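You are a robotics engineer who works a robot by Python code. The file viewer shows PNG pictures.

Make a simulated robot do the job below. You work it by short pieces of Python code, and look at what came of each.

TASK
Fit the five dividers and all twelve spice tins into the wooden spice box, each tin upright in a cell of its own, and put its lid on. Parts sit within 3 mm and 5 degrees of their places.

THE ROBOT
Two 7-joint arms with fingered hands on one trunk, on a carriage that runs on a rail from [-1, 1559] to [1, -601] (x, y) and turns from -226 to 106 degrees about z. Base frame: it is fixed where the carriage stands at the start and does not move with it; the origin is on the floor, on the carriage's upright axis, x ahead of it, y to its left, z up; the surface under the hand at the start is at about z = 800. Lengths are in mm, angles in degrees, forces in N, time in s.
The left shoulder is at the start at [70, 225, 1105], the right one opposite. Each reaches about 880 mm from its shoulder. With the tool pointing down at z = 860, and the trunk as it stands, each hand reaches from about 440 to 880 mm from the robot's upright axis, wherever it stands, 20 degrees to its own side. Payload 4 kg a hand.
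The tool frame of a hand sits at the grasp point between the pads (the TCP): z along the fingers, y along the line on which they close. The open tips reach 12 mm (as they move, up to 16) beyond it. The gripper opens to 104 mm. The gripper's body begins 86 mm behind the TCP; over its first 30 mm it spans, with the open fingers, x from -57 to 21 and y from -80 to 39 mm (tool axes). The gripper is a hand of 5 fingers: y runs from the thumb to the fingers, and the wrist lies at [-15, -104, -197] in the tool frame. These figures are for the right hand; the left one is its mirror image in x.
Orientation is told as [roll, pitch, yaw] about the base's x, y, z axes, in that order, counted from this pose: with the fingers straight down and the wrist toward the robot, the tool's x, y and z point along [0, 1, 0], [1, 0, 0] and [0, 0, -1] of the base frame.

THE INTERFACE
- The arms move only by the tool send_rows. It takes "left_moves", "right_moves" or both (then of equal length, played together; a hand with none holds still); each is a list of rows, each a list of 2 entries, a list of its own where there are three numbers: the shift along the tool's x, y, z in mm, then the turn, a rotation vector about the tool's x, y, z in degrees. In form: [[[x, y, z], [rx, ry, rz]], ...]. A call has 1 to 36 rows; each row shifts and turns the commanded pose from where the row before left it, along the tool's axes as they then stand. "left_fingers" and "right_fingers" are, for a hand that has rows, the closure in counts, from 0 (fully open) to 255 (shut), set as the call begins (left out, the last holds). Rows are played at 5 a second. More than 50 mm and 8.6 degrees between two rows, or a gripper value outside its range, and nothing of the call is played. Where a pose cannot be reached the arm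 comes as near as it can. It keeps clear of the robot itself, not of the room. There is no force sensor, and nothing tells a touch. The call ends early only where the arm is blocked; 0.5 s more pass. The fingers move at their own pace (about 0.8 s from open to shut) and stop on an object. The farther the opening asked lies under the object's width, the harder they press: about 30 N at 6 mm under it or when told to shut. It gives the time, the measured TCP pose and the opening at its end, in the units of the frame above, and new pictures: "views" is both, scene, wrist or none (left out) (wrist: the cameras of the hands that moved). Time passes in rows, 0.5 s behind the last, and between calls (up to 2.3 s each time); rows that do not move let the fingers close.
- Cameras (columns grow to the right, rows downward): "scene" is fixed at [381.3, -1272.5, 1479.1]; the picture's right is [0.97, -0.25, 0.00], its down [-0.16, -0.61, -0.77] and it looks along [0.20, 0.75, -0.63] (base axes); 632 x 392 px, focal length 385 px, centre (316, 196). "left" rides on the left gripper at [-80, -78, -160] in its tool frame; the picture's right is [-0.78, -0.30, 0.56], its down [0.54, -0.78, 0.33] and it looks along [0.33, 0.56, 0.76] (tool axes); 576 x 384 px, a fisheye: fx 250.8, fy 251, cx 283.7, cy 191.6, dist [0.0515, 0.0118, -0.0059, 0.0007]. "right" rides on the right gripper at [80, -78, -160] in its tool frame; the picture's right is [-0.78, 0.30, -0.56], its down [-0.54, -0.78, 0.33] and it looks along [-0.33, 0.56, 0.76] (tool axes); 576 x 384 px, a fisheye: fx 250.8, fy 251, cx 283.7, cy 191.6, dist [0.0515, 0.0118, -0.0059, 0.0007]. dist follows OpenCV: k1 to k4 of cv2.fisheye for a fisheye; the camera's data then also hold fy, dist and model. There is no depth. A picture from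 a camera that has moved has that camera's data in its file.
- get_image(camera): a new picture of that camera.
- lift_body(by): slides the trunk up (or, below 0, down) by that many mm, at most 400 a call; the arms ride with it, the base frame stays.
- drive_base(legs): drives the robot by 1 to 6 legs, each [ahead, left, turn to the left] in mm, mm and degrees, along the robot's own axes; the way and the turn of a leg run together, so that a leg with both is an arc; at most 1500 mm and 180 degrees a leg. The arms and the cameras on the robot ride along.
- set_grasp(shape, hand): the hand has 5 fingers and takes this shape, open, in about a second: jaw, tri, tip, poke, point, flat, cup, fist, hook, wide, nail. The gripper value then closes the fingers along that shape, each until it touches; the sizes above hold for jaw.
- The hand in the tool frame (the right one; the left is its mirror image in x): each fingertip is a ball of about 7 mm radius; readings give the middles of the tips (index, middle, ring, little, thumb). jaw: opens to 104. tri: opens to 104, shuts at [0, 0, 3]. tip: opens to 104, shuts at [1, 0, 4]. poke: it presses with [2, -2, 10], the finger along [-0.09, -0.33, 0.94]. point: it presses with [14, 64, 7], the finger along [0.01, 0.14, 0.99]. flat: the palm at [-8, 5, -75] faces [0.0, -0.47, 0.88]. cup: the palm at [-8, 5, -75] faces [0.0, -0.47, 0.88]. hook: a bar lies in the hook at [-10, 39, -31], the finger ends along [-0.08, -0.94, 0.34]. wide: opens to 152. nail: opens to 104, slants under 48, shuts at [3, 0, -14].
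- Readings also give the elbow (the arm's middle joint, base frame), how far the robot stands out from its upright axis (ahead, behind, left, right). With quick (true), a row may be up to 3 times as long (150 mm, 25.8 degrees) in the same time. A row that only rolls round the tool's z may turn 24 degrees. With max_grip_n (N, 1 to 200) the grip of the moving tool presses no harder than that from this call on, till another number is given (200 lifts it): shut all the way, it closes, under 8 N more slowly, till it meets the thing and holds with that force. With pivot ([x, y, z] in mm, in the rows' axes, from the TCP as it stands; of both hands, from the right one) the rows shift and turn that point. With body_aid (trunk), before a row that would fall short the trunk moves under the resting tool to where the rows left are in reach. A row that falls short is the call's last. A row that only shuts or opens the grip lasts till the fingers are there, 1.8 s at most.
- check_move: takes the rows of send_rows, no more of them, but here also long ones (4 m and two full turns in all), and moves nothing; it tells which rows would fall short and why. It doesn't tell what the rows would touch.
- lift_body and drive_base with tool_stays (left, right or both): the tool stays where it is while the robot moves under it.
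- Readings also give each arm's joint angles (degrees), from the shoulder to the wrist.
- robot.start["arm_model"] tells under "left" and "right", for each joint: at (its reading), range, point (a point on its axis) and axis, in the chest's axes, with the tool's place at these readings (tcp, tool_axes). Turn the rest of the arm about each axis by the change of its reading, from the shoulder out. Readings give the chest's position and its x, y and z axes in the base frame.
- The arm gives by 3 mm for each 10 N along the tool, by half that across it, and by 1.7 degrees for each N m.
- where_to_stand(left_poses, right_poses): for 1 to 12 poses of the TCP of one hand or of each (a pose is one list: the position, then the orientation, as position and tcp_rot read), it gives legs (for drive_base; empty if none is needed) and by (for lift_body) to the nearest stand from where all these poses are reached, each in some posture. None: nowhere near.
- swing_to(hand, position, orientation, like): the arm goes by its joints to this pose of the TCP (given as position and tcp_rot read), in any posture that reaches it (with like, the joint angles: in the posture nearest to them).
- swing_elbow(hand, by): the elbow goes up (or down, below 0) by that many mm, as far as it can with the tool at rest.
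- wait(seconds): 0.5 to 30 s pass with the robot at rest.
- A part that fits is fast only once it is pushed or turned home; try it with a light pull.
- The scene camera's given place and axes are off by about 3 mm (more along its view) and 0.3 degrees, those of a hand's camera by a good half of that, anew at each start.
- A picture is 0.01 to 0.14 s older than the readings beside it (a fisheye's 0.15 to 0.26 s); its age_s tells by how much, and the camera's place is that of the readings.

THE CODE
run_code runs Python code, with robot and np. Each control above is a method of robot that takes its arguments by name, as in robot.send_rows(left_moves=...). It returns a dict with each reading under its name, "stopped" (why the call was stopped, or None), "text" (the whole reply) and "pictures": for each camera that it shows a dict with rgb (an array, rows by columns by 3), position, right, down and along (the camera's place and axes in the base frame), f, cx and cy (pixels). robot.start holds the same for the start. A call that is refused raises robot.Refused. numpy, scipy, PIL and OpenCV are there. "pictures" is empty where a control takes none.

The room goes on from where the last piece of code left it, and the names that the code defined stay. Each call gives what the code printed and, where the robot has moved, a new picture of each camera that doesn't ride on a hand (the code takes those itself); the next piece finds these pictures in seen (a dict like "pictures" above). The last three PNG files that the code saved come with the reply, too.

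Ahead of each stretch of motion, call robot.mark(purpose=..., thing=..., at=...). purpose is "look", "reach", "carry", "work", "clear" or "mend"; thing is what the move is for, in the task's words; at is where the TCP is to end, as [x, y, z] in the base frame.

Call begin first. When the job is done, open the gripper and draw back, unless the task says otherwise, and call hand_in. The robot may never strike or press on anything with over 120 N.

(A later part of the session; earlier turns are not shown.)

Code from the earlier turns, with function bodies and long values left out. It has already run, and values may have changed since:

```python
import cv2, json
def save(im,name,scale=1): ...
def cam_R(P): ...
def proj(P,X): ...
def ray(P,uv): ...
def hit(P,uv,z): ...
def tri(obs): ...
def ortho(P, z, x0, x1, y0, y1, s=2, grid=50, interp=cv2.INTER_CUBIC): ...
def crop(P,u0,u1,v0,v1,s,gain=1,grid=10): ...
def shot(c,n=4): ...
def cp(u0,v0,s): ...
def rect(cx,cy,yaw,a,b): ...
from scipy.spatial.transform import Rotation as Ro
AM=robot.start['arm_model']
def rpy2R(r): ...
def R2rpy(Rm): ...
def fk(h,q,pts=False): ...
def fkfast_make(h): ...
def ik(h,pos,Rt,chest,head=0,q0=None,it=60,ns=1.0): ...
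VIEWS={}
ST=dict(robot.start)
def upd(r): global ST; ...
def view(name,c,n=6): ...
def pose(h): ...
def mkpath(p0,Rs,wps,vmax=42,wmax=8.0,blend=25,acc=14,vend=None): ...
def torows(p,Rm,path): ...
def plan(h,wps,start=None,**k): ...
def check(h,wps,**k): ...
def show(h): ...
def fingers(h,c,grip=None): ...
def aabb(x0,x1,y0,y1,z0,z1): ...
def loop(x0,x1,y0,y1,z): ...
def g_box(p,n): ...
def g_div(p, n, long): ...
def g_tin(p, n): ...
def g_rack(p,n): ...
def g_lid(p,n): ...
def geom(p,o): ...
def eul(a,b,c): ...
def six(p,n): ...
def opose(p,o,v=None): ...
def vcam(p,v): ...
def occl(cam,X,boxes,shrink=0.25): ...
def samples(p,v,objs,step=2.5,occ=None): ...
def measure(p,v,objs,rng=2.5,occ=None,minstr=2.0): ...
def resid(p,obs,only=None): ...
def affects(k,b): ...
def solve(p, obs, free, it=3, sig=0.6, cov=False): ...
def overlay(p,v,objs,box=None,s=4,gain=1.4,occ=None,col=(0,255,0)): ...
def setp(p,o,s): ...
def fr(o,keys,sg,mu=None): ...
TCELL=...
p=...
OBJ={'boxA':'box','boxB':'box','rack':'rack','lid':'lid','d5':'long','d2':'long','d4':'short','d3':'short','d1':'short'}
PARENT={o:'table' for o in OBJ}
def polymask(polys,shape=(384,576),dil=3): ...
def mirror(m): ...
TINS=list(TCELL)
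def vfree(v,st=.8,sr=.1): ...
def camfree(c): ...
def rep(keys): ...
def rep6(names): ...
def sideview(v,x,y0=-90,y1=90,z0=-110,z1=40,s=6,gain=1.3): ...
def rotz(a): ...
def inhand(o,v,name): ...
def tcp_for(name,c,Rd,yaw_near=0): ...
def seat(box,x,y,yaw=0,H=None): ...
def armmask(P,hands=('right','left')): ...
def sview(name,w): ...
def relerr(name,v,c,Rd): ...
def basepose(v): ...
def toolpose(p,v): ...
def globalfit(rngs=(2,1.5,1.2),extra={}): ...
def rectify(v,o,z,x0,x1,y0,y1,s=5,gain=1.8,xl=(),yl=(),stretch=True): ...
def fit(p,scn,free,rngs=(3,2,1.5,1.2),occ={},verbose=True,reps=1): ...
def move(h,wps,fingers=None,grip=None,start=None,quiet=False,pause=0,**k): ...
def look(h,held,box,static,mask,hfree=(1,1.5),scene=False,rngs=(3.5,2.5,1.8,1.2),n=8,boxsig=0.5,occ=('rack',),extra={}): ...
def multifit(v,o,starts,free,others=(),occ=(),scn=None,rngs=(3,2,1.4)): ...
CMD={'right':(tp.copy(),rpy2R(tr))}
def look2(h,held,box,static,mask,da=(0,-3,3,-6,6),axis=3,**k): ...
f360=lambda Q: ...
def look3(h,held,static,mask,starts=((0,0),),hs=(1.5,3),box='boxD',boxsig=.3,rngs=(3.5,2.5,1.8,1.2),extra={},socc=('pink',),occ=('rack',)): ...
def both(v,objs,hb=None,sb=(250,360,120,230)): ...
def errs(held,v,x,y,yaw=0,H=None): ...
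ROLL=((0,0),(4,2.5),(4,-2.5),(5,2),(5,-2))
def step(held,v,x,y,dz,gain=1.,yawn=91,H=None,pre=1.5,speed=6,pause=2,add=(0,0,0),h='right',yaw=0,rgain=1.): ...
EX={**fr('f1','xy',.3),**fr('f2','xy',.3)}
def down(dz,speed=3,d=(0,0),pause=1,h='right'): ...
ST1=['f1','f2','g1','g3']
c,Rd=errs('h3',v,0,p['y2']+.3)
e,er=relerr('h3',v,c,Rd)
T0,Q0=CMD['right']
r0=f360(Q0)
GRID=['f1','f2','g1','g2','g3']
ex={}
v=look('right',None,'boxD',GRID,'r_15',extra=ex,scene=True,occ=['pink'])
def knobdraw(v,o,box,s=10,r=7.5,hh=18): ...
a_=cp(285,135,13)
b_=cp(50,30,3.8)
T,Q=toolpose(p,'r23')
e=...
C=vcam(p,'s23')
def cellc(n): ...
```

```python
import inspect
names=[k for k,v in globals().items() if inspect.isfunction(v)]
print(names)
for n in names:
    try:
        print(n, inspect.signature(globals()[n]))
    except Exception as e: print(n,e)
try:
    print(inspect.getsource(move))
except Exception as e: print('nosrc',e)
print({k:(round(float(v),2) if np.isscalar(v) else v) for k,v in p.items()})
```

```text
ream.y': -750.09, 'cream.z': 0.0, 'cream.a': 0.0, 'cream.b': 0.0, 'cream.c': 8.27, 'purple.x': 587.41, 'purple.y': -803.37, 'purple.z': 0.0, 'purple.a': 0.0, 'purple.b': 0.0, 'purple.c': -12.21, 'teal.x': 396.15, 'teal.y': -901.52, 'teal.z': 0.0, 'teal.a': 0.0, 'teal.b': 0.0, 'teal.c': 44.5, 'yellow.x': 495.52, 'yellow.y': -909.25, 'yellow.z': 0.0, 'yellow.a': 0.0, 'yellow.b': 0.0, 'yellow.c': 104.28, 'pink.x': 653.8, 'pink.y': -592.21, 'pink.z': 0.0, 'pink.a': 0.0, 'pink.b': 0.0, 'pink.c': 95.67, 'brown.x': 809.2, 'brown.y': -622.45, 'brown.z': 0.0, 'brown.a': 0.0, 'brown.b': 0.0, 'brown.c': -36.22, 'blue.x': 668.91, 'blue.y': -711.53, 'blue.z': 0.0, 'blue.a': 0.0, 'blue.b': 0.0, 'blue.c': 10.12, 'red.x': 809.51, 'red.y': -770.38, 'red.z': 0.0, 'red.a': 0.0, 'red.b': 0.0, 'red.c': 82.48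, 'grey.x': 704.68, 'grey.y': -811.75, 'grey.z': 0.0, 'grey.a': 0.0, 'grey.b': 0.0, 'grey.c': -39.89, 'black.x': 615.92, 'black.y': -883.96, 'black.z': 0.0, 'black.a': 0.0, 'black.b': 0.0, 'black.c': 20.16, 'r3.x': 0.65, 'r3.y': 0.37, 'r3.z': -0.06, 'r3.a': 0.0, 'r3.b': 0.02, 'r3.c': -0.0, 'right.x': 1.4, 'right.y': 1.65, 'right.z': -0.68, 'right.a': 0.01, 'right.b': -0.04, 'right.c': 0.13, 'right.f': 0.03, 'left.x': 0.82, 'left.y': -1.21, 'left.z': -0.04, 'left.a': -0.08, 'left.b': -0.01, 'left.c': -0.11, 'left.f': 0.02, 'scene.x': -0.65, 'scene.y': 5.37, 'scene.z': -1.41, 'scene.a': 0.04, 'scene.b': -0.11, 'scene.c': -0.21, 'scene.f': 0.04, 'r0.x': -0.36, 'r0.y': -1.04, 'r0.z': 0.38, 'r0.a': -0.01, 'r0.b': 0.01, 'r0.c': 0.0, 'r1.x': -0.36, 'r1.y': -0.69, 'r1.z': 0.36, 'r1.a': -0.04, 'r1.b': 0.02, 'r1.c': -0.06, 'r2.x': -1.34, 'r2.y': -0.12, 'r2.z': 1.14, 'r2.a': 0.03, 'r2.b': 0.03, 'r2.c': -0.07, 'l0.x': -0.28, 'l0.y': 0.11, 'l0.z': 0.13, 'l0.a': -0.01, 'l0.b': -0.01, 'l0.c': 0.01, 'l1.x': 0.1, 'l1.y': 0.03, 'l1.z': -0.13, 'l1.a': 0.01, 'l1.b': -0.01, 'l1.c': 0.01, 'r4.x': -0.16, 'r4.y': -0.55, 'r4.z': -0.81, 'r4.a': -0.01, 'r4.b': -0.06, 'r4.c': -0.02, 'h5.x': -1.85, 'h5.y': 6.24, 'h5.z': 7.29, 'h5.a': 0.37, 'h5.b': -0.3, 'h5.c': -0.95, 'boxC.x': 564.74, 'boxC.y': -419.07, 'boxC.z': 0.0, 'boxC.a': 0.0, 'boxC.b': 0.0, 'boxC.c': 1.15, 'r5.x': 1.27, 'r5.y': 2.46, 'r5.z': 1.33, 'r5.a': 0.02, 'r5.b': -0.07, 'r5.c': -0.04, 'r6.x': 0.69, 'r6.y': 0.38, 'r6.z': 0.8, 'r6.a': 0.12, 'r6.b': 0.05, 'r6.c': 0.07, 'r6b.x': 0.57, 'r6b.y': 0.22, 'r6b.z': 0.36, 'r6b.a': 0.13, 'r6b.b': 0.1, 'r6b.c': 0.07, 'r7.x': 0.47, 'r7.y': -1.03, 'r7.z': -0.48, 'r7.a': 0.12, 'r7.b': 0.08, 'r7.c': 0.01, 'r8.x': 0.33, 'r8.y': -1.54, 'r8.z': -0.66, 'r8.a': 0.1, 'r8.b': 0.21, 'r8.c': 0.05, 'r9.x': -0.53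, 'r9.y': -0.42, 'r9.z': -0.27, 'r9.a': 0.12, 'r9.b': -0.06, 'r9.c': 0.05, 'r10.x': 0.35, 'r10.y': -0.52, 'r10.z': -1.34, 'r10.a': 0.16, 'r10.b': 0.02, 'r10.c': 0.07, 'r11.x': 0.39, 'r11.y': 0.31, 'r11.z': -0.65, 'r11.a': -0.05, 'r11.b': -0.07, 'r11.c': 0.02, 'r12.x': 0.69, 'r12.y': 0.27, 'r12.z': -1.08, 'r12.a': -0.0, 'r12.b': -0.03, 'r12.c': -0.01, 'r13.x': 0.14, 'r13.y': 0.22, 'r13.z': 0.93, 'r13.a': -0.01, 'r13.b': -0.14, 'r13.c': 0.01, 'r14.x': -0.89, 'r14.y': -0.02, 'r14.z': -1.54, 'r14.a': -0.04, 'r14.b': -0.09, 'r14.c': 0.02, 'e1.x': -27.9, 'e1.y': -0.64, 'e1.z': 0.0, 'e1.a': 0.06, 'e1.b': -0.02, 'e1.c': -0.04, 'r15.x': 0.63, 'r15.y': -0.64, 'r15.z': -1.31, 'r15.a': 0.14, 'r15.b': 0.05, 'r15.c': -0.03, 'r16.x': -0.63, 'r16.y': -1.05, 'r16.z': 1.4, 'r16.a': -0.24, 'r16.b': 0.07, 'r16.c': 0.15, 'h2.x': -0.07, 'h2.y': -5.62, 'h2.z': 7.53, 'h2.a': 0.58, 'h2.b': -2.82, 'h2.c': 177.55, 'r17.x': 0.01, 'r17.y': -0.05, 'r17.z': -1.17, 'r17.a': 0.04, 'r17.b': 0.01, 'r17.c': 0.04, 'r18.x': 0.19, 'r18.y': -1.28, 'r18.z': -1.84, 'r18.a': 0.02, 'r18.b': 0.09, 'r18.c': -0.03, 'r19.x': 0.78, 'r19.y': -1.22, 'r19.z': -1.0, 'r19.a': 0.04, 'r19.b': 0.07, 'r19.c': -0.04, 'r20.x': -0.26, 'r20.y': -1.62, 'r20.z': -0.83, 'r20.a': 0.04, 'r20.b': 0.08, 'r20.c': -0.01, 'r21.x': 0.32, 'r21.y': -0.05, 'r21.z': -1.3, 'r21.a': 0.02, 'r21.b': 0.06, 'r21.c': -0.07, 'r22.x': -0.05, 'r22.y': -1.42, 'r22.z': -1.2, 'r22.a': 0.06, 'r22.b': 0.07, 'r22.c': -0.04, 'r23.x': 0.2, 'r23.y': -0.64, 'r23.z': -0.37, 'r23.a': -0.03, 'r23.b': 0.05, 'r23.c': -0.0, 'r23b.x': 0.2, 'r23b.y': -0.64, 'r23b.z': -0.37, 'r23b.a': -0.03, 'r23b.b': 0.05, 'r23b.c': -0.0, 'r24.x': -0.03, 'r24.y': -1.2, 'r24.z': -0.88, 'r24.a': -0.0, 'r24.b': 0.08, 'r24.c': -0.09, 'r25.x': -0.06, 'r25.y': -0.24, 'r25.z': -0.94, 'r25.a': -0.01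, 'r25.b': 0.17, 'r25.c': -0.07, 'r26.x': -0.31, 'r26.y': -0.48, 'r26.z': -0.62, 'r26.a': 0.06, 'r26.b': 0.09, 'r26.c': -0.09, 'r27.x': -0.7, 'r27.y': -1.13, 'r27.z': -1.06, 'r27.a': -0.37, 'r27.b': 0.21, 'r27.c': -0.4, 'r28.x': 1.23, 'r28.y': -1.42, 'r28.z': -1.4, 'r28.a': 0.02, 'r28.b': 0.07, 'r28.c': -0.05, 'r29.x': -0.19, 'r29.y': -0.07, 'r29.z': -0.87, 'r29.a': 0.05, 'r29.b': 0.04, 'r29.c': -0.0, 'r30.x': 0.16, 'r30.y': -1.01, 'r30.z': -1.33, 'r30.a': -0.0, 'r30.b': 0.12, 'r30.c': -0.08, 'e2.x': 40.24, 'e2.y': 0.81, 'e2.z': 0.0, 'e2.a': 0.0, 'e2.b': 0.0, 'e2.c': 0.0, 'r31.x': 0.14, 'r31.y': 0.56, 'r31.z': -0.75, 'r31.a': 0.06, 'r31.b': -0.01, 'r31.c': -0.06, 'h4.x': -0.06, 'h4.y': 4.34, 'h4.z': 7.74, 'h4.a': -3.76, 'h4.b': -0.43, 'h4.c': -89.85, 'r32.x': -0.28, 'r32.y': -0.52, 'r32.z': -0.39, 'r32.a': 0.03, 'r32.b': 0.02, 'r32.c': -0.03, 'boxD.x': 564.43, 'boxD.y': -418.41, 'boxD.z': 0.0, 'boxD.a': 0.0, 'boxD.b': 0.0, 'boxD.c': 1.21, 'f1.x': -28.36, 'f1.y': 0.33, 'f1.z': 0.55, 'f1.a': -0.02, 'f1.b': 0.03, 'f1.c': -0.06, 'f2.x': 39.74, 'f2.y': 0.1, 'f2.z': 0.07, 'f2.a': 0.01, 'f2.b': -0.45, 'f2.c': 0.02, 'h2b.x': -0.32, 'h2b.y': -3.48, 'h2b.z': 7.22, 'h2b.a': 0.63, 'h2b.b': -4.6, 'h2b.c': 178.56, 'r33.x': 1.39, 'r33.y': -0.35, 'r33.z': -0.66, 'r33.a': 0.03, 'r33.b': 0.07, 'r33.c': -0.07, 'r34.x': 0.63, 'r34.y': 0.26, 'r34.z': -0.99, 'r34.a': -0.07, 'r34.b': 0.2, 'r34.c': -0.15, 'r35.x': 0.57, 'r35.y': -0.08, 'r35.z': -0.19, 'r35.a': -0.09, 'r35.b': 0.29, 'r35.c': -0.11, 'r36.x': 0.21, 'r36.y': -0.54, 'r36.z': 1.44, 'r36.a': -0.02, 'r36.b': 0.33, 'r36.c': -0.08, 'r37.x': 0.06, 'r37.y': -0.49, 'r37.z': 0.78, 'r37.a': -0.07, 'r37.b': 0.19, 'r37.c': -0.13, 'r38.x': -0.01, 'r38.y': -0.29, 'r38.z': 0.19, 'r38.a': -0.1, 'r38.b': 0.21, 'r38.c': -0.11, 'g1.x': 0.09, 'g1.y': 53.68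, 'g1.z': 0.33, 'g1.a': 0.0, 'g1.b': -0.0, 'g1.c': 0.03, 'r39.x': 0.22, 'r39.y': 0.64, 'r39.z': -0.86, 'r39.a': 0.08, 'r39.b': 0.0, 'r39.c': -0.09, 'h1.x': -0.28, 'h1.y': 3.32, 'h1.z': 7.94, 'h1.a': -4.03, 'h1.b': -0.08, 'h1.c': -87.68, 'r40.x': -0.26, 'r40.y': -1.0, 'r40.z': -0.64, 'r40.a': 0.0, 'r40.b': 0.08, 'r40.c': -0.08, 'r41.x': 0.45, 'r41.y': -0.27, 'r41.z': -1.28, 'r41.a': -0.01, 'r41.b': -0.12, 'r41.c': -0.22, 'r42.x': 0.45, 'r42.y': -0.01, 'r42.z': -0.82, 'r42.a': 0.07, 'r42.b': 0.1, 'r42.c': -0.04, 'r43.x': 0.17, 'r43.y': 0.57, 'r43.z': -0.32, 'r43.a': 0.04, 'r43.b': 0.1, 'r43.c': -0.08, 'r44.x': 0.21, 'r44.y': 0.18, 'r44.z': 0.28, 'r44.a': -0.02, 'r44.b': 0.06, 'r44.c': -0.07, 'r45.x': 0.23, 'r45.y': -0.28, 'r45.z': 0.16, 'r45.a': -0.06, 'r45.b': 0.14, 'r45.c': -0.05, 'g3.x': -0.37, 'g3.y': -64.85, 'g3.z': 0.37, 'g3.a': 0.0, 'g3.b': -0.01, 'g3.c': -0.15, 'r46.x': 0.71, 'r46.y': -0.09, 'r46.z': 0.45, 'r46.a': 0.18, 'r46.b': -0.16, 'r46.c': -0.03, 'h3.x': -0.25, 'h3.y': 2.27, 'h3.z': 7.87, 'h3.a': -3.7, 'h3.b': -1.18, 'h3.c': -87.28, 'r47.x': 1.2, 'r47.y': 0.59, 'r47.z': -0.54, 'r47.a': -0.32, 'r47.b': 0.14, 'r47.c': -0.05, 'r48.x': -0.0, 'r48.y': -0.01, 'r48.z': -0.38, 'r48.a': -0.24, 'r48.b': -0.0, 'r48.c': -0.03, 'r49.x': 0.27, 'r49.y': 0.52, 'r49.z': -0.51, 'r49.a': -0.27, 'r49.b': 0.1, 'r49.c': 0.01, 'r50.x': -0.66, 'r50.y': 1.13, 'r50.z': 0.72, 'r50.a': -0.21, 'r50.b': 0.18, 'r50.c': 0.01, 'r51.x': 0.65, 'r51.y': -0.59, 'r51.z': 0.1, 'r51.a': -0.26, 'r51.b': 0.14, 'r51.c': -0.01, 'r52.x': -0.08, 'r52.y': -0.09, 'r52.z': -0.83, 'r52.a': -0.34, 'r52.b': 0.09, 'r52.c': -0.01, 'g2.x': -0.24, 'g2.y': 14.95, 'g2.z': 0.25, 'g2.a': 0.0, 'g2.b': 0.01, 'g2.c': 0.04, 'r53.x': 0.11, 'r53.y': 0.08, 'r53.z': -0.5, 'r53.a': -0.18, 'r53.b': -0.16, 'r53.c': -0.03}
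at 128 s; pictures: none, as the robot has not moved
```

```python
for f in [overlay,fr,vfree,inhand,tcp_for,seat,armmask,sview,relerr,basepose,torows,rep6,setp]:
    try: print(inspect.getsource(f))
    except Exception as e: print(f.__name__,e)
P=shot('scene',6); save(P['rgb'],'a.png',2)
P=shot('left',4); save(P['rgb'],'b.png',2)
P=shot('right',4); save(P['rgb'],'c.png',2)
g=g_tin(p,'green'); print(type(g),len(g)); 
for x in g: print(np.shape(x) if not isinstance(x,list) else (len(x),x[0]))
```

```text
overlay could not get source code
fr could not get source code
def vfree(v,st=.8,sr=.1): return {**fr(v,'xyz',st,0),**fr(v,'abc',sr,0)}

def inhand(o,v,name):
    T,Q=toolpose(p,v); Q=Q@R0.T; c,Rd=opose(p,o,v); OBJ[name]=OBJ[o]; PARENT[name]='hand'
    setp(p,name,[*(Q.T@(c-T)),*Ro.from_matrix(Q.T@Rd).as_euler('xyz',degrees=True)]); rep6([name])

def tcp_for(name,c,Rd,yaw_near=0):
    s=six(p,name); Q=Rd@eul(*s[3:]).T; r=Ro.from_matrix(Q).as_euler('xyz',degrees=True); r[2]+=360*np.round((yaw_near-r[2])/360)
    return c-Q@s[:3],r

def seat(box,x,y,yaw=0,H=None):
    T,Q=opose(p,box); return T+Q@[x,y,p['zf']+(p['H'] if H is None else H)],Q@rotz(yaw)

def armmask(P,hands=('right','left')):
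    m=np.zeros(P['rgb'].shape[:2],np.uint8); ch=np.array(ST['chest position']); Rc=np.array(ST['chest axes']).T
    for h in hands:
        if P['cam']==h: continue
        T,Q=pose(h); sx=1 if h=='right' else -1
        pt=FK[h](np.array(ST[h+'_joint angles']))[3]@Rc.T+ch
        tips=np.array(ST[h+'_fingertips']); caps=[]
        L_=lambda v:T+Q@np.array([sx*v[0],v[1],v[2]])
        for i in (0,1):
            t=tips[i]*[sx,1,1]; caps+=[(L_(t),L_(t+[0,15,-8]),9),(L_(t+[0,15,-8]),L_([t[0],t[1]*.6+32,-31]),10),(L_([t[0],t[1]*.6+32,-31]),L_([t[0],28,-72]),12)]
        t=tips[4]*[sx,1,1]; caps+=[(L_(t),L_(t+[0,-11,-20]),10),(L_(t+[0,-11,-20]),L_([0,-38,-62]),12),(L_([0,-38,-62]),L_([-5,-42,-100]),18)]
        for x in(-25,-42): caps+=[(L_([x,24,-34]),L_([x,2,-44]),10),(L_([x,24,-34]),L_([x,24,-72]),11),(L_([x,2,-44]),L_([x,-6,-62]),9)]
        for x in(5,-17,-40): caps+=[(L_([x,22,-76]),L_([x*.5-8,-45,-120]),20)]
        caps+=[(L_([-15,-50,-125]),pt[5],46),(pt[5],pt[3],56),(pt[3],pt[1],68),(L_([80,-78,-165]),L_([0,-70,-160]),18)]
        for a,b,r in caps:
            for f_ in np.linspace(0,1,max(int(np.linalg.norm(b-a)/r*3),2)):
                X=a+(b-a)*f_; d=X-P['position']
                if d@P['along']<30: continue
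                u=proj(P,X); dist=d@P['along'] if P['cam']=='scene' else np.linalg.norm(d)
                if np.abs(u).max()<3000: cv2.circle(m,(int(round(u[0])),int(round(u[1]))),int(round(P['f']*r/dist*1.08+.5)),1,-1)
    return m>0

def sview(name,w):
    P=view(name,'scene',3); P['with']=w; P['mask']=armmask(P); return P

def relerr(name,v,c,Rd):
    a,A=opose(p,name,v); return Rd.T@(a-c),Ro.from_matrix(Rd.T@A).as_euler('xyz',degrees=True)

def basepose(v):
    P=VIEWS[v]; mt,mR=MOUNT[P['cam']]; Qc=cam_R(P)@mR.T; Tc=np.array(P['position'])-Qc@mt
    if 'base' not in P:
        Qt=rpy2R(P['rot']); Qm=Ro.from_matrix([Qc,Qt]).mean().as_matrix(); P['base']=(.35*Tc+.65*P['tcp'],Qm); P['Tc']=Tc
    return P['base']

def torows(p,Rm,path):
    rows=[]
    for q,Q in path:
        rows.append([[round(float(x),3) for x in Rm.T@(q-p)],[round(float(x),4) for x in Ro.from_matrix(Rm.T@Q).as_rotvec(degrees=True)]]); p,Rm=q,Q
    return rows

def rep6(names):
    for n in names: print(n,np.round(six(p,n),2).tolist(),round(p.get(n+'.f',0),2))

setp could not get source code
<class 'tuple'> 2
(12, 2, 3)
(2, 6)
at 128 s; pictures: a.png, b.png, c.png
```

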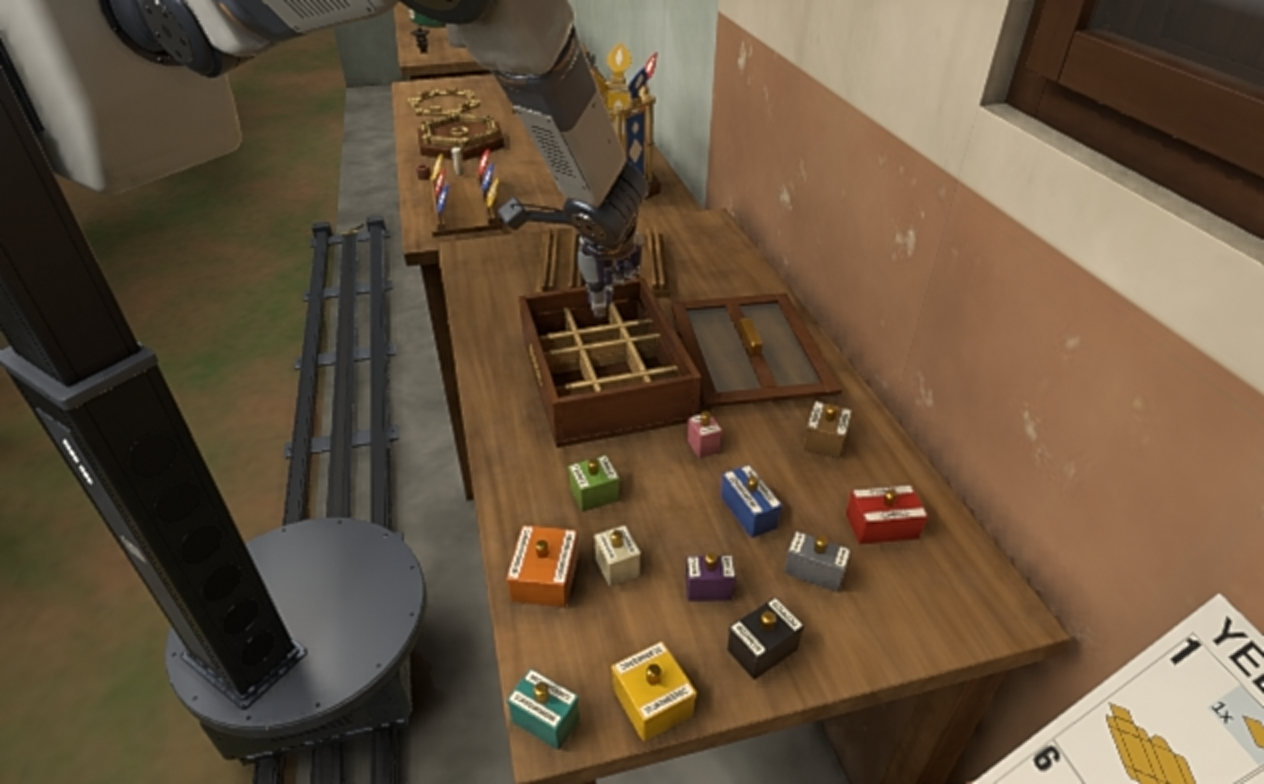

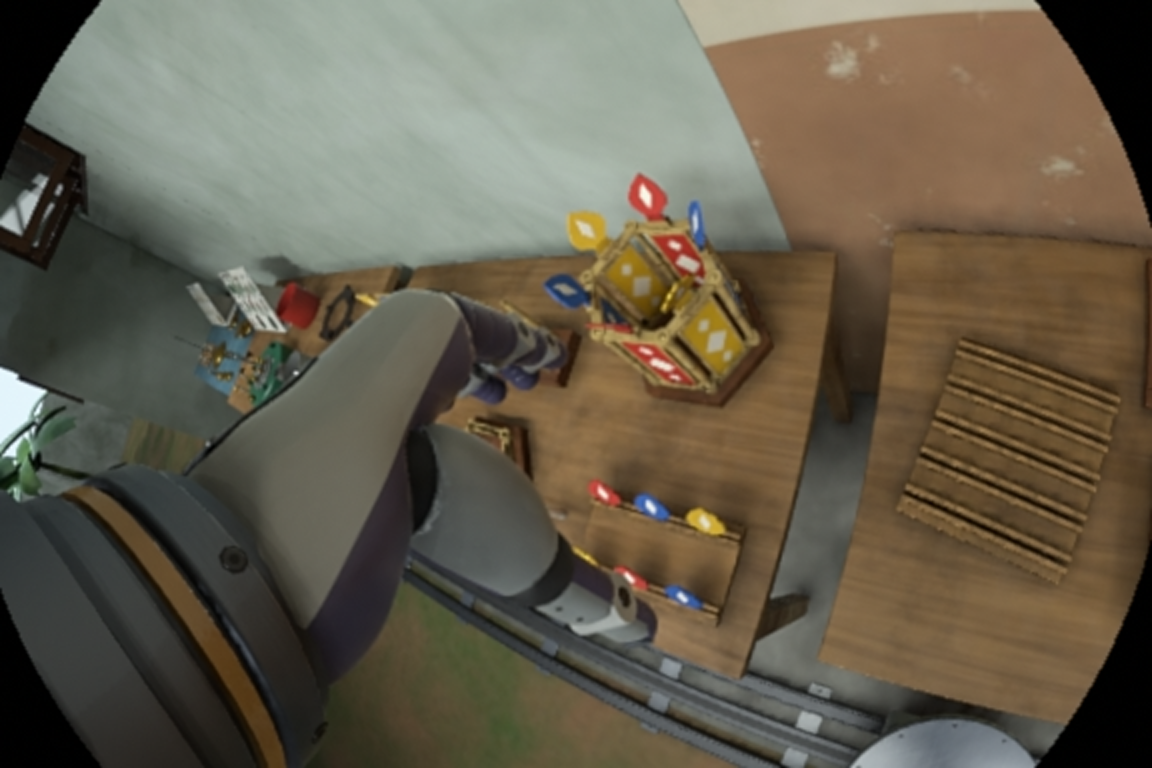

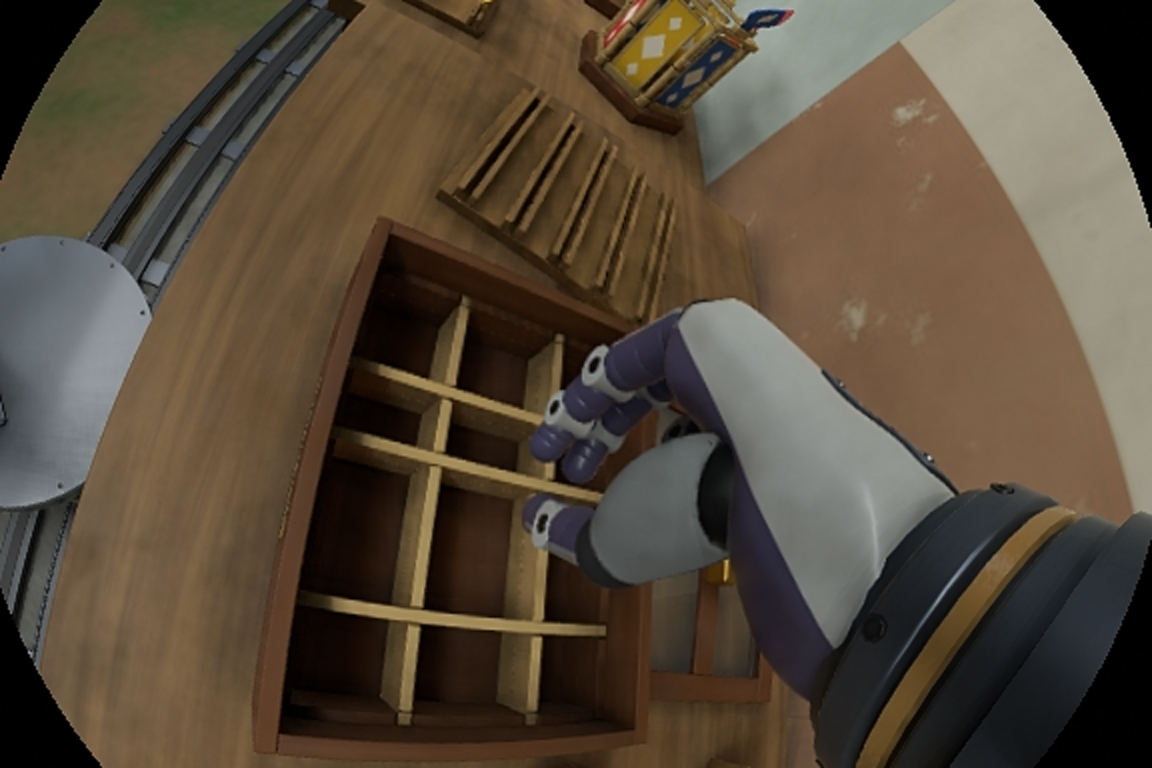

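```python
print({k:v for k,v in ST.items() if k not in('text',)})
print(np.array(AM['right']['range']).tolist())
import time
t0=time.time()
q0=np.array(ST['right_joint angles'],float)
ch=np.array(ST['chest position']); hd=np.degrees(np.arctan2(ST['chest axes'][0][1],ST['chest axes'][0][0])); print(ch,hd)
print(ik('right',[559,-426,930],rpy2R([0,0,75]),ch,hd,q0,30)); print(time.time()-t0)
for n in TCELL: print(n,TCELL[n],np.round(cellc(n),1))
```

```text
{'stopped': None, 't': 127.9, 'left_position': [483.2, 118.3, 1265.5], 'left_tcp_rot': [0.0, 0.0, 41.9], 'left_opening': 103.4, 'left_shape': 'jaw', 'left_fingertips': [[-5.8, 58.4, 4.3], [11.4, 59.3, 3.8], [28.6, 60.1, -0.2], [43.2, 57.6, -19.4], [-0.5, -59.2, 1.7]], 'left_joint angles': [77.5, -3.8, -39.1, 79.4, 23.7, -112.8, 43.1], 'left_elbow': [178.2, 132.1, 1243.0], 'right_position': [559.0, -426.1, 931.1], 'right_tcp_rot': [0.1, -0.8, 75.0], 'right_opening': 12.2, 'right_shape': 'tri', 'right_fingertips': [[7.5, 11.7, 4.2], [-8.4, 12.1, 3.8], [-25.6, -7.7, -55.7], [-36.1, -8.4, -62.5], [0.5, -13.8, 2.6]], 'right_joint angles': [10.1, 109.3, -65.9, 111.0, 8.7, 16.3, 61.8], 'right_elbow': [414.6, -648.7, 1392.8], 'trunk travel left (down, up)': [-794.0, 146.0], 'robot x, y, heading': [-1.7, -281.1, 41.6], 'stands out': [1466.0, 456.0, 1618.0, 616.0], 'chest position': [1.1, -279.2, 1300.6], 'chest axes': [[0.7448, 0.6673, 0.0], [-0.6673, 0.7448, 0.0001], [0.0, -0.0001, 1.0]], 'pictures': {'scene': {'position': array([  381.3, -1272.5,  1479.1]), 'right': array([ 1. , -0.3,  0. ]), 'down': array([-0.2, -0.6, -0.8]), 'along': array([ 0.2,  0.7, -0.6]), 'f': 384.8, 'cx': 316.0, 'cy': 196.0, 'age_s': 0.029, 'rgb': array([[[111, 114, 116],
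        [112, 114, 116],
        [116, 118, 119],
        ...,
        [ 77,  74,  69],
        [ 79,  75,  71],
        [ 78,  73,  70]],

       [[130, 131, 134],
        [117, 118, 121],
        [106, 108, 110],
        ...,
        [ 74,  70,  65],
        [ 75,  70,  66],
        [ 76,  70,  67]],

       [[ 72,  73,  74],
        [ 66,  67,  68],
        [ 61,  62,  64],
        ...,
        [ 72,  67,  63],
        [ 73,  67,  64],
        [ 72,  66,  63]],

       ...,

       [[ 83,  74,  44],
        [ 88,  78,  47],
        [ 89,  78,  47],
        ...,
        [227, 217, 196],
        [226, 215, 195],
        [226, 215, 195]],

       [[ 86,  77,  46],
        [ 87,  77,  47],
        [ 90,  79,  49],
        ...,
        [227, 216, 195],
        [227, 216, 195],
        [226, 215, 195]],

       [[ 85,  76,  47],
        [ 87,  79,  48],
        [ 89,  80,  49],
        ...,
        [227, 217, 196],
        [228, 217, 196],
        [225, 215, 193]]], shape=(392, 632, 3), dtype=uint8)}, 'right': {'position': array([ 293.2, -422.7, 1302.5]), 'right': array([ 0.3, -0.8,  0.6]), 'down': array([-0.8, -0.5, -0.3]), 'along': array([ 0.6, -0.3, -0.8]), 'f': 250.8, 'cx': 283.7, 'cy': 191.6, 'fy': 251.0, 'dist': array([ 0.1,  0. , -0. ,  0. ]), 'model': 'fisheye', 'age_s': 0.183, 'rgb': array([[[0, 0, 1],
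        [0, 0, 1],
        [0, 0, 1],
        ...,
        [0, 1, 0],
        [0, 1, 0],
        [0, 1, 1]],

       [[0, 1, 2],
        [0, 0, 1],
        [0, 0, 0],
        ...,
        [0, 0, 0],
        [0, 0, 0],
        [2, 2, 1]],

       [[1, 1, 2],
        [0, 0, 1],
        [0, 0, 1],
        ...,
        [0, 0, 0],
        [0, 0, 0],
        [0, 0, 0]],

       ...,

       [[0, 1, 0],
        [1, 2, 0],
        [0, 0, 0],
        ...,
        [1, 0, 1],
        [0, 0, 0],
        [0, 0, 0]],

       [[0, 0, 0],
        [0, 0, 0],
        [0, 0, 0],
        ...,
        [0, 0, 0],
        [1, 0, 0],
        [1, 0, 0]],

       [[0, 0, 0],
        [0, 0, 0],
        [1, 0, 1],
        ...,
        [0, 0, 0],
        [1, 1, 0],
        [0, 0, 0]]], shape=(384, 576, 3), dtype=uint8)}, 'left': {'position': array([ 546.5, -105.1, 1230.5]), 'right': array([-0.3, -0.8, -0.6]), 'down': array([-0.8,  0.5, -0.3]), 'along': array([ 0.6,  0.3, -0.8]), 'f': 250.8, 'cx': 283.7, 'cy': 191.6, 'fy': 251.0, 'dist': array([ 0.1,  0. , -0. ,  0. ]), 'model': 'fisheye', 'age_s': 0.222, 'rgb': array([[[0, 0, 1],
        [0, 0, 1],
        [0, 0, 0],
        ...,
        [0, 0, 0],
        [1, 1, 0],
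        [0, 2, 0]],

       [[0, 0, 0],
        [0, 0, 0],
        [1, 1, 0],
        ...,
        [0, 0, 0],
        [0, 1, 0],
        [0, 1, 0]],

       [[0, 1, 1],
        [0, 0, 0],
        [0, 0, 0],
        ...,
        [0, 0, 0],
        [0, 0, 0],
        [0, 1, 1]],

       ...,

       [[0, 0, 0],
        [0, 0, 0],
        [1, 1, 1],
        ...,
        [0, 0, 0],
        [0, 0, 0],
        [0, 0, 0]],

       [[0, 0, 0],
        [0, 0, 0],
        [1, 0, 0],
        ...,
        [1, 1, 1],
        [0, 0, 0],
        [0, 1, 1]],

       [[0, 0, 0],
        [0, 0, 0],
        [0, 0, 0],
        ...,
        [0, 0, 0],
        [1, 1, 2],
        [0, 0, 0]]], shape=(384, 576, 3), dtype=uint8)}}, 'arm_model': {'left': {'at': [77.49, -3.8, -39.05, 79.4, 23.63, -112.78, 43.09], 'range': [[-66.0, 170.0], [-23.0, 147.0], [-147.0, 147.0], [2.0, 144.0], [-164.0, 164.0], [-115.0, 115.0], [-172.0, 172.0]], 'point': [[70.0, 155.0, 0.0], [70.0, 225.0, 0.0], [169.3, 218.2, -22.0], [403.7, 189.9, -58.1], [453.6, 126.4, 7.9], [519.8, -10.8, 163.4], [553.0, -10.7, 119.4]], 'axis': [[0.0, -1.0, 0.0], [0.2166, 0.0, 0.9763], [-0.9741, 0.0663, 0.2161], [-0.1868, -0.7748, -0.6039], [-0.3045, 0.6301, -0.7143], [-0.5455, -0.7301, -0.4115], [-0.602, -0.0003, 0.7985]], 'slides': [False, False, False, False, False, False, False], 'tcp': [624.3, -25.7, -33.9], 'tool_axes': [[0.0001, 1.0, 0.0004], [1.0, -0.0001, 0.0002], [0.0002, 0.0004, -1.0]]}, 'right': {'at': [48.0, 118.19, -22.79, 107.32, 114.33, -73.12, 5.29], 'range': [[-66.0, 170.0], [-23.0, 147.0], [-147.0, 147.0], [2.0, 144.0], [-164.0, 164.0], [-115.0, 115.0], [-172.0, 172.0]], 'point': [[70.0, -155.0, 0.0], [70.0, -225.0, 0.0], [34.2, -314.9, 32.2], [-32.0, -528.3, 116.6], [62.3, -537.3, 160.4], [265.9, -518.2, 234.8], [299.0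, -518.3, 190.9]], 'axis': [[0.0, -1.0, 0.0], [-0.6691, 0.0, -0.7432], [-0.3511, -0.8814, 0.3161], [-0.3447, 0.4356, 0.8316], [0.9356, 0.0876, 0.3419], [0.0727, -0.9958, 0.0562], [0.6021, -0.0011, -0.7984]], 'slides': [False, False, False, False, False, False, False], 'tcp': [370.4, -503.4, 37.6], 'tool_axes': [[0.0009, 1.0, -0.0007], [1.0, -0.0009, 0.0004], [0.0004, -0.0007, -1.0]]}}, "right joints allow a turn about the tool's z of": [160.0, -280.0]}
[[-66.0, 170.0], [-23.0, 147.0], [-147.0, 147.0], [2.0, 144.0], [-164.0, 164.0], [-115.0, 115.0], [-172.0, 172.0]]
[   1.1 -279.2 1300.6] 41.8585988330313
(array([  8.3, 109.4, -64.2, 111.2,   8.3,  15.6,  62.5]), np.float64(1.1368683772161603e-13), np.float64(32.75062192496141), array([ 417.5, -646.8, 1396.8]))
0.014242887496948242
brown (1, 1) [-56.3  84.5   3.9   2.6]
yellow (1, 2) [ 5.7 84.5  3.3  2.6]
teal (1, 3) [62.  84.5  4.   2.6]
purple (2, 1) [-56.3  34.3   3.9   3.5]
grey (2, 2) [ 5.7 34.3  3.3  3.5]
pink (2, 3) [62.  34.3  4.   3.5]
red (3, 1) [-56.3 -25.    3.9   3. ]
orange (3, 2) [  5.7 -25.    3.3   3. ]
blue (3, 3) [ 62. -25.   4.   3.]
green (4, 1) [-56.3 -90.1   3.9   3.7]
black (4, 2) [  5.7 -90.1   3.3   3.7]
cream (4, 3) [ 62.  -90.1   4.    3.7]
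at 128 s; pictures: none, as the robot has not moved
```

```python
def cellw(n):
    x,y=cellc(n)[:2]; return seat('boxD',x,y,0,p['tH'])[0]
def yawrange(pos,ch,hd,m=8):
    out=[]; y0=hd+30
    q,e,mg,el=ik('right',pos,rpy2R([0,0,y0]),ch,hd,q0,40)
    res={y0:(e,mg,q)}
    for sg in(1,-1):
        qq=q.copy()
        for k in range(1,16):
            qq,e,mg,el=ik('right',pos,rpy2R([0,0,y0+sg*10*k]),ch,hd,qq,14)
            res[y0+sg*10*k]=(e,mg,qq)
            if e>5: break
    ok=[k for k in sorted(res) if res[k][0]<1 and res[k][1]>m]
    return (min(ok),max(ok)) if ok else None
for (y,h_,cz) in [(-600,20,1300),(-600,20,1230),(-600,0,1250),(-600,35,1250),(-500,10,1250),(-500,25,1250)]:
    ch=np.array([0,y,cz]); print('stand',y,h_,cz)
    s=''
    for n in TCELL:
        a=yawrange(np.array([p[n+'.x'],p[n+'.y'],853]),ch,h_); b=yawrange(cellw(n)+[0,0,13],ch,h_)
        s+=f'{n}:{a}->{b}; '
    print(s,'lid',yawrange(np.array([788,-410,835]),ch,h_))
```

```text
stand -600 20 1300
brown:None->None; yellow:(-80, 200)->None; teal:(-90, 200)->None; purple:None->None; grey:None->None; pink:None->None; red:None->None; orange:(-80, 200)->None; blue:None->None; green:None->None; black:None->None; cream:None->None;  lid None
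stand -600 20 1230
brown:None->None; yellow:(-80, 200)->None; teal:(20, 200)->None; purple:(30, 60)->None; grey:None->None; pink:None->None; red:None->None; orange:(50, 200)->None; blue:None->None; green:None->None; black:(-10, 60)->None; cream:(40, 90)->None;  lid None
stand -600 0 1250
brown:None->None; yellow:None->None; teal:None->None; purple:None->None; grey:None->None; pink:None->None; red:None->None; orange:None->None; blue:None->None; green:None->None; black:None->None; cream:None->None;  lid None
stand -600 35 1250
brown:None->None; yellow:(-85, 215)->None; teal:(5, 215)->None; purple:(-85, 215)->None; grey:(-15, 55)->None; pink:None->None; red:None->None; orange:(55, 215)->None; blue:(35, 45)->None; green:(65, 95)->None; black:(-85, 215)->None; cream:(-55, 145)->None;  lid None
stand -500 10 1250
brown:None->None; yellow:(-80, 70)->None; teal:(-110, 190)->None; purple:None->None; grey:None->None; pink:None->None; red:None->None; orange:(40, 80)->None; blue:None->None; green:None->None; black:None->None; cream:None->None;  lid None
stand -500 25 1250
brown:None->None; yellow:(-95, 205)->None; teal:(-15, 205)->None; purple:(-85, 205)->None; grey:None->None; pink:None->None; red:None->None; orange:(-65, 205)->None; blue:None->None; green:(45, 85)->None; black:(-95, 205)->None; cream:(-75, 125)->None;  lid None
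at 128 s; pictures: none, as the robot has not moved
```

```python
for (y,h_,cz) in [(-600,20,1300),(-279,42,1300),(-400,20,1300),(-300,10,1300),(-500,50,1300)]:
    ch=np.array([0,y,cz]); print('stand',y,h_,cz)
    for nm,pos in [('cell',cellw('orange')+[0,0,13]),('brown',[809,-622,853]),('purple',[587,-803,853]),('teal',[396,-901,853])]:
        for yw in (0,90):
            q,e,mg,el=ik('right',pos,rpy2R([0,0,yw]),ch,h_,q0,50); print('  ',nm,yw,np.round(q).tolist(),round(e,1),round(mg),np.round(el).tolist())
```

```text
stand -600 20 1300
   cell 0 [33.0, 8.0, -49.0, 83.0, -4.0, -85.0, 66.0] 0.0 30 [337.0, -750.0, 1023.0]
   cell 90 [-66.0, 147.0, 36.0, 85.0, 10.0, 10.0, 85.0] 271.4 0 [459.0, -859.0, 1404.0]
   brown 0 [-66.0, 147.0, 27.0, 64.0, 64.0, -23.0, 102.0] 307.9 0 [459.0, -861.0, 1402.0]
   brown 90 [-66.0, 147.0, 22.0, 37.0, 24.0, 55.0, 70.0] 403.6 0 [459.0, -863.0, 1401.0]
   purple 0 [8.0, 62.0, -35.0, 108.0, 21.0, -57.0, 66.0] 0.0 36 [281.0, -1052.0, 1136.0]
   purple 90 [-66.0, 134.0, 7.0, 81.0, 28.0, 38.0, 43.0] 115.5 0 [437.0, -941.0, 1378.0]
   teal 0 [22.0, 94.0, -91.0, 130.0, -19.0, -49.0, 122.0] 0.0 14 [257.0, -1108.0, 1305.0]
   teal 90 [-1.0, 96.0, -57.0, 107.0, -27.0, 28.0, 62.0] 0.0 37 [270.0, -1103.0, 1321.0]
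stand -279 42 1300
   cell 0 [33.0, 95.0, -90.0, 121.0, 5.0, -49.0, 121.0] 0.0 23 [426.0, -656.0, 1309.0]
   cell 90 [2.0, 97.0, -58.0, 95.0, -8.0, 29.0, 62.0] 0.0 49 [437.0, -645.0, 1327.0]
   brown 0 [64.0, 82.0, -120.0, 53.0, -43.0, 9.0, 170.0] 0.0 2 [466.0, -612.0, 1263.0]
   brown 90 [26.0, 67.0, -20.0, 21.0, -70.0, 81.0, 66.0] 75.9 19 [468.0, -577.0, 1180.0]
   purple 0 [-2.0, 97.0, -102.0, 71.0, 95.0, 39.0, 48.0] 0.0 45 [427.0, -654.0, 1320.0]
   purple 90 [-12.0, 69.0, -134.0, 2.0, 79.0, 100.0, 33.0] 42.3 0 [380.0, -659.0, 1168.0]
   teal 0 [94.0, 145.0, -140.0, 64.0, -13.0, 32.0, 89.0] 0.0 2 [139.0, -732.0, 1264.0]
   teal 90 [-46.0, 60.0, -119.0, 2.0, 91.0, 105.0, 17.0] 28.7 0 [289.0, -706.0, 1178.0]
stand -400 20 1300
   cell 0 [18.0, 36.0, -38.0, 108.0, 7.0, -79.0, 63.0] 0.0 36 [302.0, -733.0, 1036.0]
   cell 90 [-66.0, 145.0, 19.0, 90.0, 30.0, 20.0, 52.0] 132.6 0 [457.0, -676.0, 1397.0]
   brown 0 [-66.0, 144.0, 14.0, 63.0, 61.0, -6.0, 98.0] 242.5 0 [456.0, -680.0, 1396.0]
   brown 90 [-66.0, 143.0, 11.0, 27.0, 31.0, 71.0, 58.0] 407.4 0 [454.0, -691.0, 1393.0]
   purple 0 [15.0, 89.0, -61.0, 94.0, 28.0, -19.0, 77.0] 0.0 50 [274.0, -901.0, 1279.0]
   purple 90 [23.0, 68.0, -38.0, 51.0, -60.0, 75.0, 71.0] 0.0 40 [313.0, -856.0, 1178.0]
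   teal 0 [87.0, 122.0, -138.0, 104.0, 32.0, -6.0, 50.0] 0.0 9 [84.0, -923.0, 1294.0]
   teal 90 [4.0, 96.0, -73.0, 73.0, -5.0, 58.0, 32.0] 0.0 51 [264.0, -905.0, 1317.0]
stand -300 10 1300
   cell 0 [17.0, 37.0, -35.0, 105.0, 12.0, -72.0, 50.0] 0.0 39 [238.0, -683.0, 1037.0]
   cell 90 [-66.0, 147.0, 18.0, 83.0, 23.0, 31.0, 54.0] 149.3 0 [406.0, -639.0, 1400.0]
   brown 0 [-66.0, 147.0, 7.0, 51.0, 41.0, 7.0, 121.0] 300.7 0 [405.0, -643.0, 1398.0]
   brown 90 [-66.0, 147.0, 18.0, 14.0, 24.0, 81.0, 57.0] 504.4 0 [406.0, -640.0, 1400.0]
   purple 0 [-66.0, 108.0, 20.0, 78.0, 20.0, -1.0, 95.0] 115.6 0 [272.0, -807.0, 1328.0]
   purple 90 [50.0, 50.0, -35.0, 17.0, -88.0, 93.0, 55.0] 23.2 15 [336.0, -724.0, 1167.0]
   teal 0 [20.0, 99.0, -87.0, 86.0, 63.0, 15.0, 38.0] 0.0 48 [156.0, -845.0, 1332.0]
   teal 90 [17.0, 77.0, -52.0, 41.0, -42.0, 83.0, 43.0] 0.0 32 [203.0, -825.0, 1215.0]
stand -500 50 1300
   cell 0 [29.0, 72.0, -68.0, 119.0, 18.0, -78.0, 112.0] 0.0 25 [503.0, -746.0, 1197.0]
   cell 90 [-65.0, 108.0, 11.0, 103.0, 12.0, 7.0, 62.0] 0.0 1 [532.0, -719.0, 1326.0]
   brown 0 [22.0, 82.0, -59.0, 75.0, 45.0, -31.0, 76.0] 0.0 65 [495.0, -781.0, 1246.0]
   brown 90 [48.0, 56.0, -30.0, 2.0, -77.0, 80.0, 68.0] 14.1 0 [531.0, -644.0, 1179.0]
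   purple 0 [91.0, 130.0, -139.0, 106.0, 14.0, -23.0, 84.0] 0.0 8 [287.0, -924.0, 1282.0]
   purple 90 [-2.0, 98.0, -88.0, 72.0, 33.0, 57.0, 24.0] 0.0 49 [478.0, -808.0, 1329.0]
   teal 0 [86.0, 147.0, -144.0, 111.0, 9.0, -4.0, 63.0] 140.5 0 [187.0, -930.0, 1301.0]
   teal 90 [-25.0, 93.0, -102.0, 83.0, 62.0, 73.0, -15.0] 0.0 41 [475.0, -814.0, 1299.0]
at 128 s; pictures: none, as the robot has not moved
```

```python
A_=AM['right']; AX=np.array(A_['axis']); AX/=np.linalg.norm(AX,axis=1)[:,None]; PT=np.array(A_['point']); QA=np.array(A_['at']); RG=np.array(A_['range'])
S_=PT[1]; W_=PT[5]; RT0=np.array(A_['tool_axes']).T; WT=RT0.T@(W_-np.array(A_['tcp']))
rv=lambda a,t:Ro.from_rotvec(np.multiply.outer(np.radians(t),a))
q4s=np.linspace(2,144,285); Wq=rv(AX[3],q4s-QA[3]).apply(W_-PT[3])+PT[3]-S_; dq4=np.linalg.norm(Wq,axis=1)
print(dq4[::20].round())
def sang(a,u,v):
    u=u-np.multiply.outer(u@a,a); v=v-np.multiply.outer(v@a,a); return np.degrees(np.arctan2(np.cross(u,v)@a,(u*v).sum(-1)))
def dav(R,a1,a2,a3):
    lam=sang(a2,a1,a3); c=np.degrees(np.arccos(np.clip(R.apply(a3)@a1,-1,1))); out=[]
    for sg in(1,-1):
        t2=sg*c-lam; t1=sang(a1,rv(a2,t2).apply(a3),R.apply(a3)); t3=sang(a3,R.inv().apply(a1),rv(a2,-t2).apply(a1)); out.append(np.stack([t1,t2,t3],-1))
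    return out
wrap=lambda a:(a+180)%360-180
def aik(pos,Rt,ch,hd,n=72):
    Rc=rotz(hd); P_=Rc.T@(np.array(pos,float)-ch); Rr=Rc.T@Rt; w=P_+Rr@WT-S_; d=np.linalg.norm(w); i0=np.argmax(dq4)
    if d>dq4.max() or d<dq4[-1]: return np.zeros((0,7)),np.zeros(0)
    q4=np.interp(-d,-dq4[i0:],q4s[i0:]); R4=rv(AX[3],q4-QA[3]); w0=R4.apply(W_-PT[3])+PT[3]-S_
    Rb=Ro.align_vectors([w],[w0])[0]; Rs=rv(w/d,np.arange(n)*360/n)*Rb
    Rw=(Rs*R4).inv()*Ro.from_matrix(Rr@RT0.T); qs=[]
    for a in dav(Rs,*AX[:3]):
        for b in dav(Rw,*AX[4:]): qs.append(np.c_[wrap(a+QA[:3]),np.full(n,q4),wrap(b+QA[4:])])
    qs=np.concatenate(qs); mg=np.minimum(qs-RG[:,0],RG[:,1]-qs).min(1); return qs[mg>0],mg[mg>0]
qs,mg=aik([559,-426,930],rpy2R([0,0,75]),np.array([1.1,-279.2,1300.6]),41.86)
print(len(qs),qs[np.argmax(mg)].round(),mg.max(),qs[np.argmin(np.abs(qs-q0).sum(1))].round())
DEL={n:(p[n+'.c']-p['boxD.c']+90)%180-90 for n in TCELL}
OPT={'brown':[(35,-37),(50,-37),(-40,-37)],'yellow':[(55,-77),(30,-77),(-10,103),(-40,103)],'teal':[(80,43),(-70,43),(80,-137)],'purple':[(45,-13),(70,-13),(95,-13)],'grey':[(30,-41),(60,-41),(90,-41)],'pink':[(95,-85)],'red':[(100,-99),(75,-99)],'orange':[(30,-23),(60,-23),(90,-23)],'blue':[(95,9)],'green':[(42,7)],'black':[(10,19),(35,19)],'cream':[(128,7)]}
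def best(pos,yw,ch,hd):
    qs,mg=aik(pos,rpy2R([0,0,yw]),ch,hd,36); return mg.max() if len(mg) else -1
def screen(y,hd,cz):
    ch=np.array([0,y,cz]); o={}
    for n in TCELL:
        o[n]=max((min(best([p[n+'.x'],p[n+'.y'],853],pl+d,ch,hd),best(cellw(n)+[0,0,13],pl,ch,hd)),pl) for pl,d in OPT[n])
    return o
t0=time.time(); R_=[]
for y in(-400,-470,-540,-600):
    for hd in(20,30,40,50,60):
        for cz in(1150,1225,1300):
            o=screen(y,hd,cz); R_.append((min(v[0] for v in o.values()),np.mean([v[0] for v in o.values()]),y,hd,cz,o))
R_.sort(key=lambda r:-r[0]-.3*r[1]); print(time.time()-t0)
for r in R_[:10]: print(np.round(r[:5]).tolist(),{k:(round(v[0]),v[1]) for k,v in r[5].items()})
```

```text
[661. 661. 656. 645. 631. 611. 586. 558. 525. 487. 447. 403. 355. 306. 253.]
142 [ -9. 113. -53. 111.  37.  19.  38.] 32.755869649162975 [ 10. 109. -65. 111.   6.  16.  65.]
5.975923776626587
[29.0, 42.0, -470.0, 20.0, 1300.0] {'brown': (44, 50), 'yellow': (36, -10), 'teal': (50, 80), 'purple': (52, 95), 'grey': (52, 60), 'pink': (51, 95), 'red': (41, 100), 'orange': (32, 90), 'blue': (36, 95), 'green': (29, 42), 'black': (39, 35), 'cream': (43, 128)}
[26.0, 41.0, -540.0, 20.0, 1300.0] {'brown': (43, 50), 'yellow': (29, -10), 'teal': (38, 80), 'purple': (53, 95), 'grey': (53, 60), 'pink': (43, 95), 'red': (46, 100), 'orange': (26, 90), 'blue': (44, 95), 'green': (29, 42), 'black': (43, 35), 'cream': (41, 128)}
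[24.0, 43.0, -540.0, 30.0, 1300.0] {'brown': (45, 50), 'yellow': (33, -10), 'teal': (46, 80), 'purple': (50, 95), 'grey': (61, 90), 'pink': (45, 95), 'red': (47, 100), 'orange': (24, 90), 'blue': (51, 95), 'green': (25, 42), 'black': (36, 35), 'cream': (49, 128)}
[23.0, 40.0, -470.0, 30.0, 1300.0] {'brown': (36, 50), 'yellow': (36, 55), 'teal': (47, 80), 'purple': (44, 95), 'grey': (54, 90), 'pink': (44, 95), 'red': (42, 100), 'orange': (31, 90), 'blue': (46, 95), 'green': (23, 42), 'black': (32, 35), 'cream': (46, 128)}
[23.0, 38.0, -400.0, 30.0, 1300.0] {'brown': (29, 50), 'yellow': (39, 55), 'teal': (48, 80), 'purple': (40, 95), 'grey': (40, 60), 'pink': (45, 95), 'red': (40, 100), 'orange': (40, 90), 'blue': (33, 95), 'green': (23, 42), 'black': (32, 35), 'cream': (45, 128)}
[23.0, 36.0, -600.0, 20.0, 1300.0] {'brown': (35, 50), 'yellow': (26, 30), 'teal': (26, 80), 'purple': (45, 70), 'grey': (43, 60), 'pink': (31, 95), 'red': (48, 100), 'orange': (23, 90), 'blue': (43, 95), 'green': (30, 42), 'black': (49, 35), 'cream': (31, 128)}
[20.0, 44.0, -600.0, 30.0, 1300.0] {'brown': (48, 50), 'yellow': (31, -10), 'teal': (41, 80), 'purple': (57, 95), 'grey': (57, 60), 'pink': (49, 95), 'red': (52, 100), 'orange': (20, 90), 'blue': (57, 95), 'green': (25, 42), 'black': (41, 10), 'cream': (49, 128)}
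[21.0, 39.0, -540.0, 40.0, 1300.0] {'brown': (37, 50), 'yellow': (32, -10), 'teal': (43, 80), 'purple': (42, 95), 'grey': (52, 90), 'pink': (40, 95), 'red': (40, 100), 'orange': (24, 90), 'blue': (55, 95), 'green': (21, 42), 'black': (30, 35), 'cream': (51, 128)}
[21.0, 37.0, -470.0, 20.0, 1225.0] {'brown': (36, 50), 'yellow': (32, -10), 'teal': (45, 80), 'purple': (44, 95), 'grey': (55, 90), 'pink': (42, 95), 'red': (42, 100), 'orange': (23, 90), 'blue': (42, 95), 'green': (21, 42), 'black': (31, 35), 'cream': (36, 128)}
[19.0, 41.0, -600.0, 40.0, 1300.0] {'brown': (46, 35), 'yellow': (34, -10), 'teal': (42, 80), 'purple': (49, 95), 'grey': (59, 90), 'pink': (42, 95), 'red': (44, 100), 'orange': (19, 90), 'blue': (58, 95), 'green': (21, 42), 'black': (33, 35), 'cream': (47, 128)}
at 128 s; pictures: none, as the robot has not moved
```

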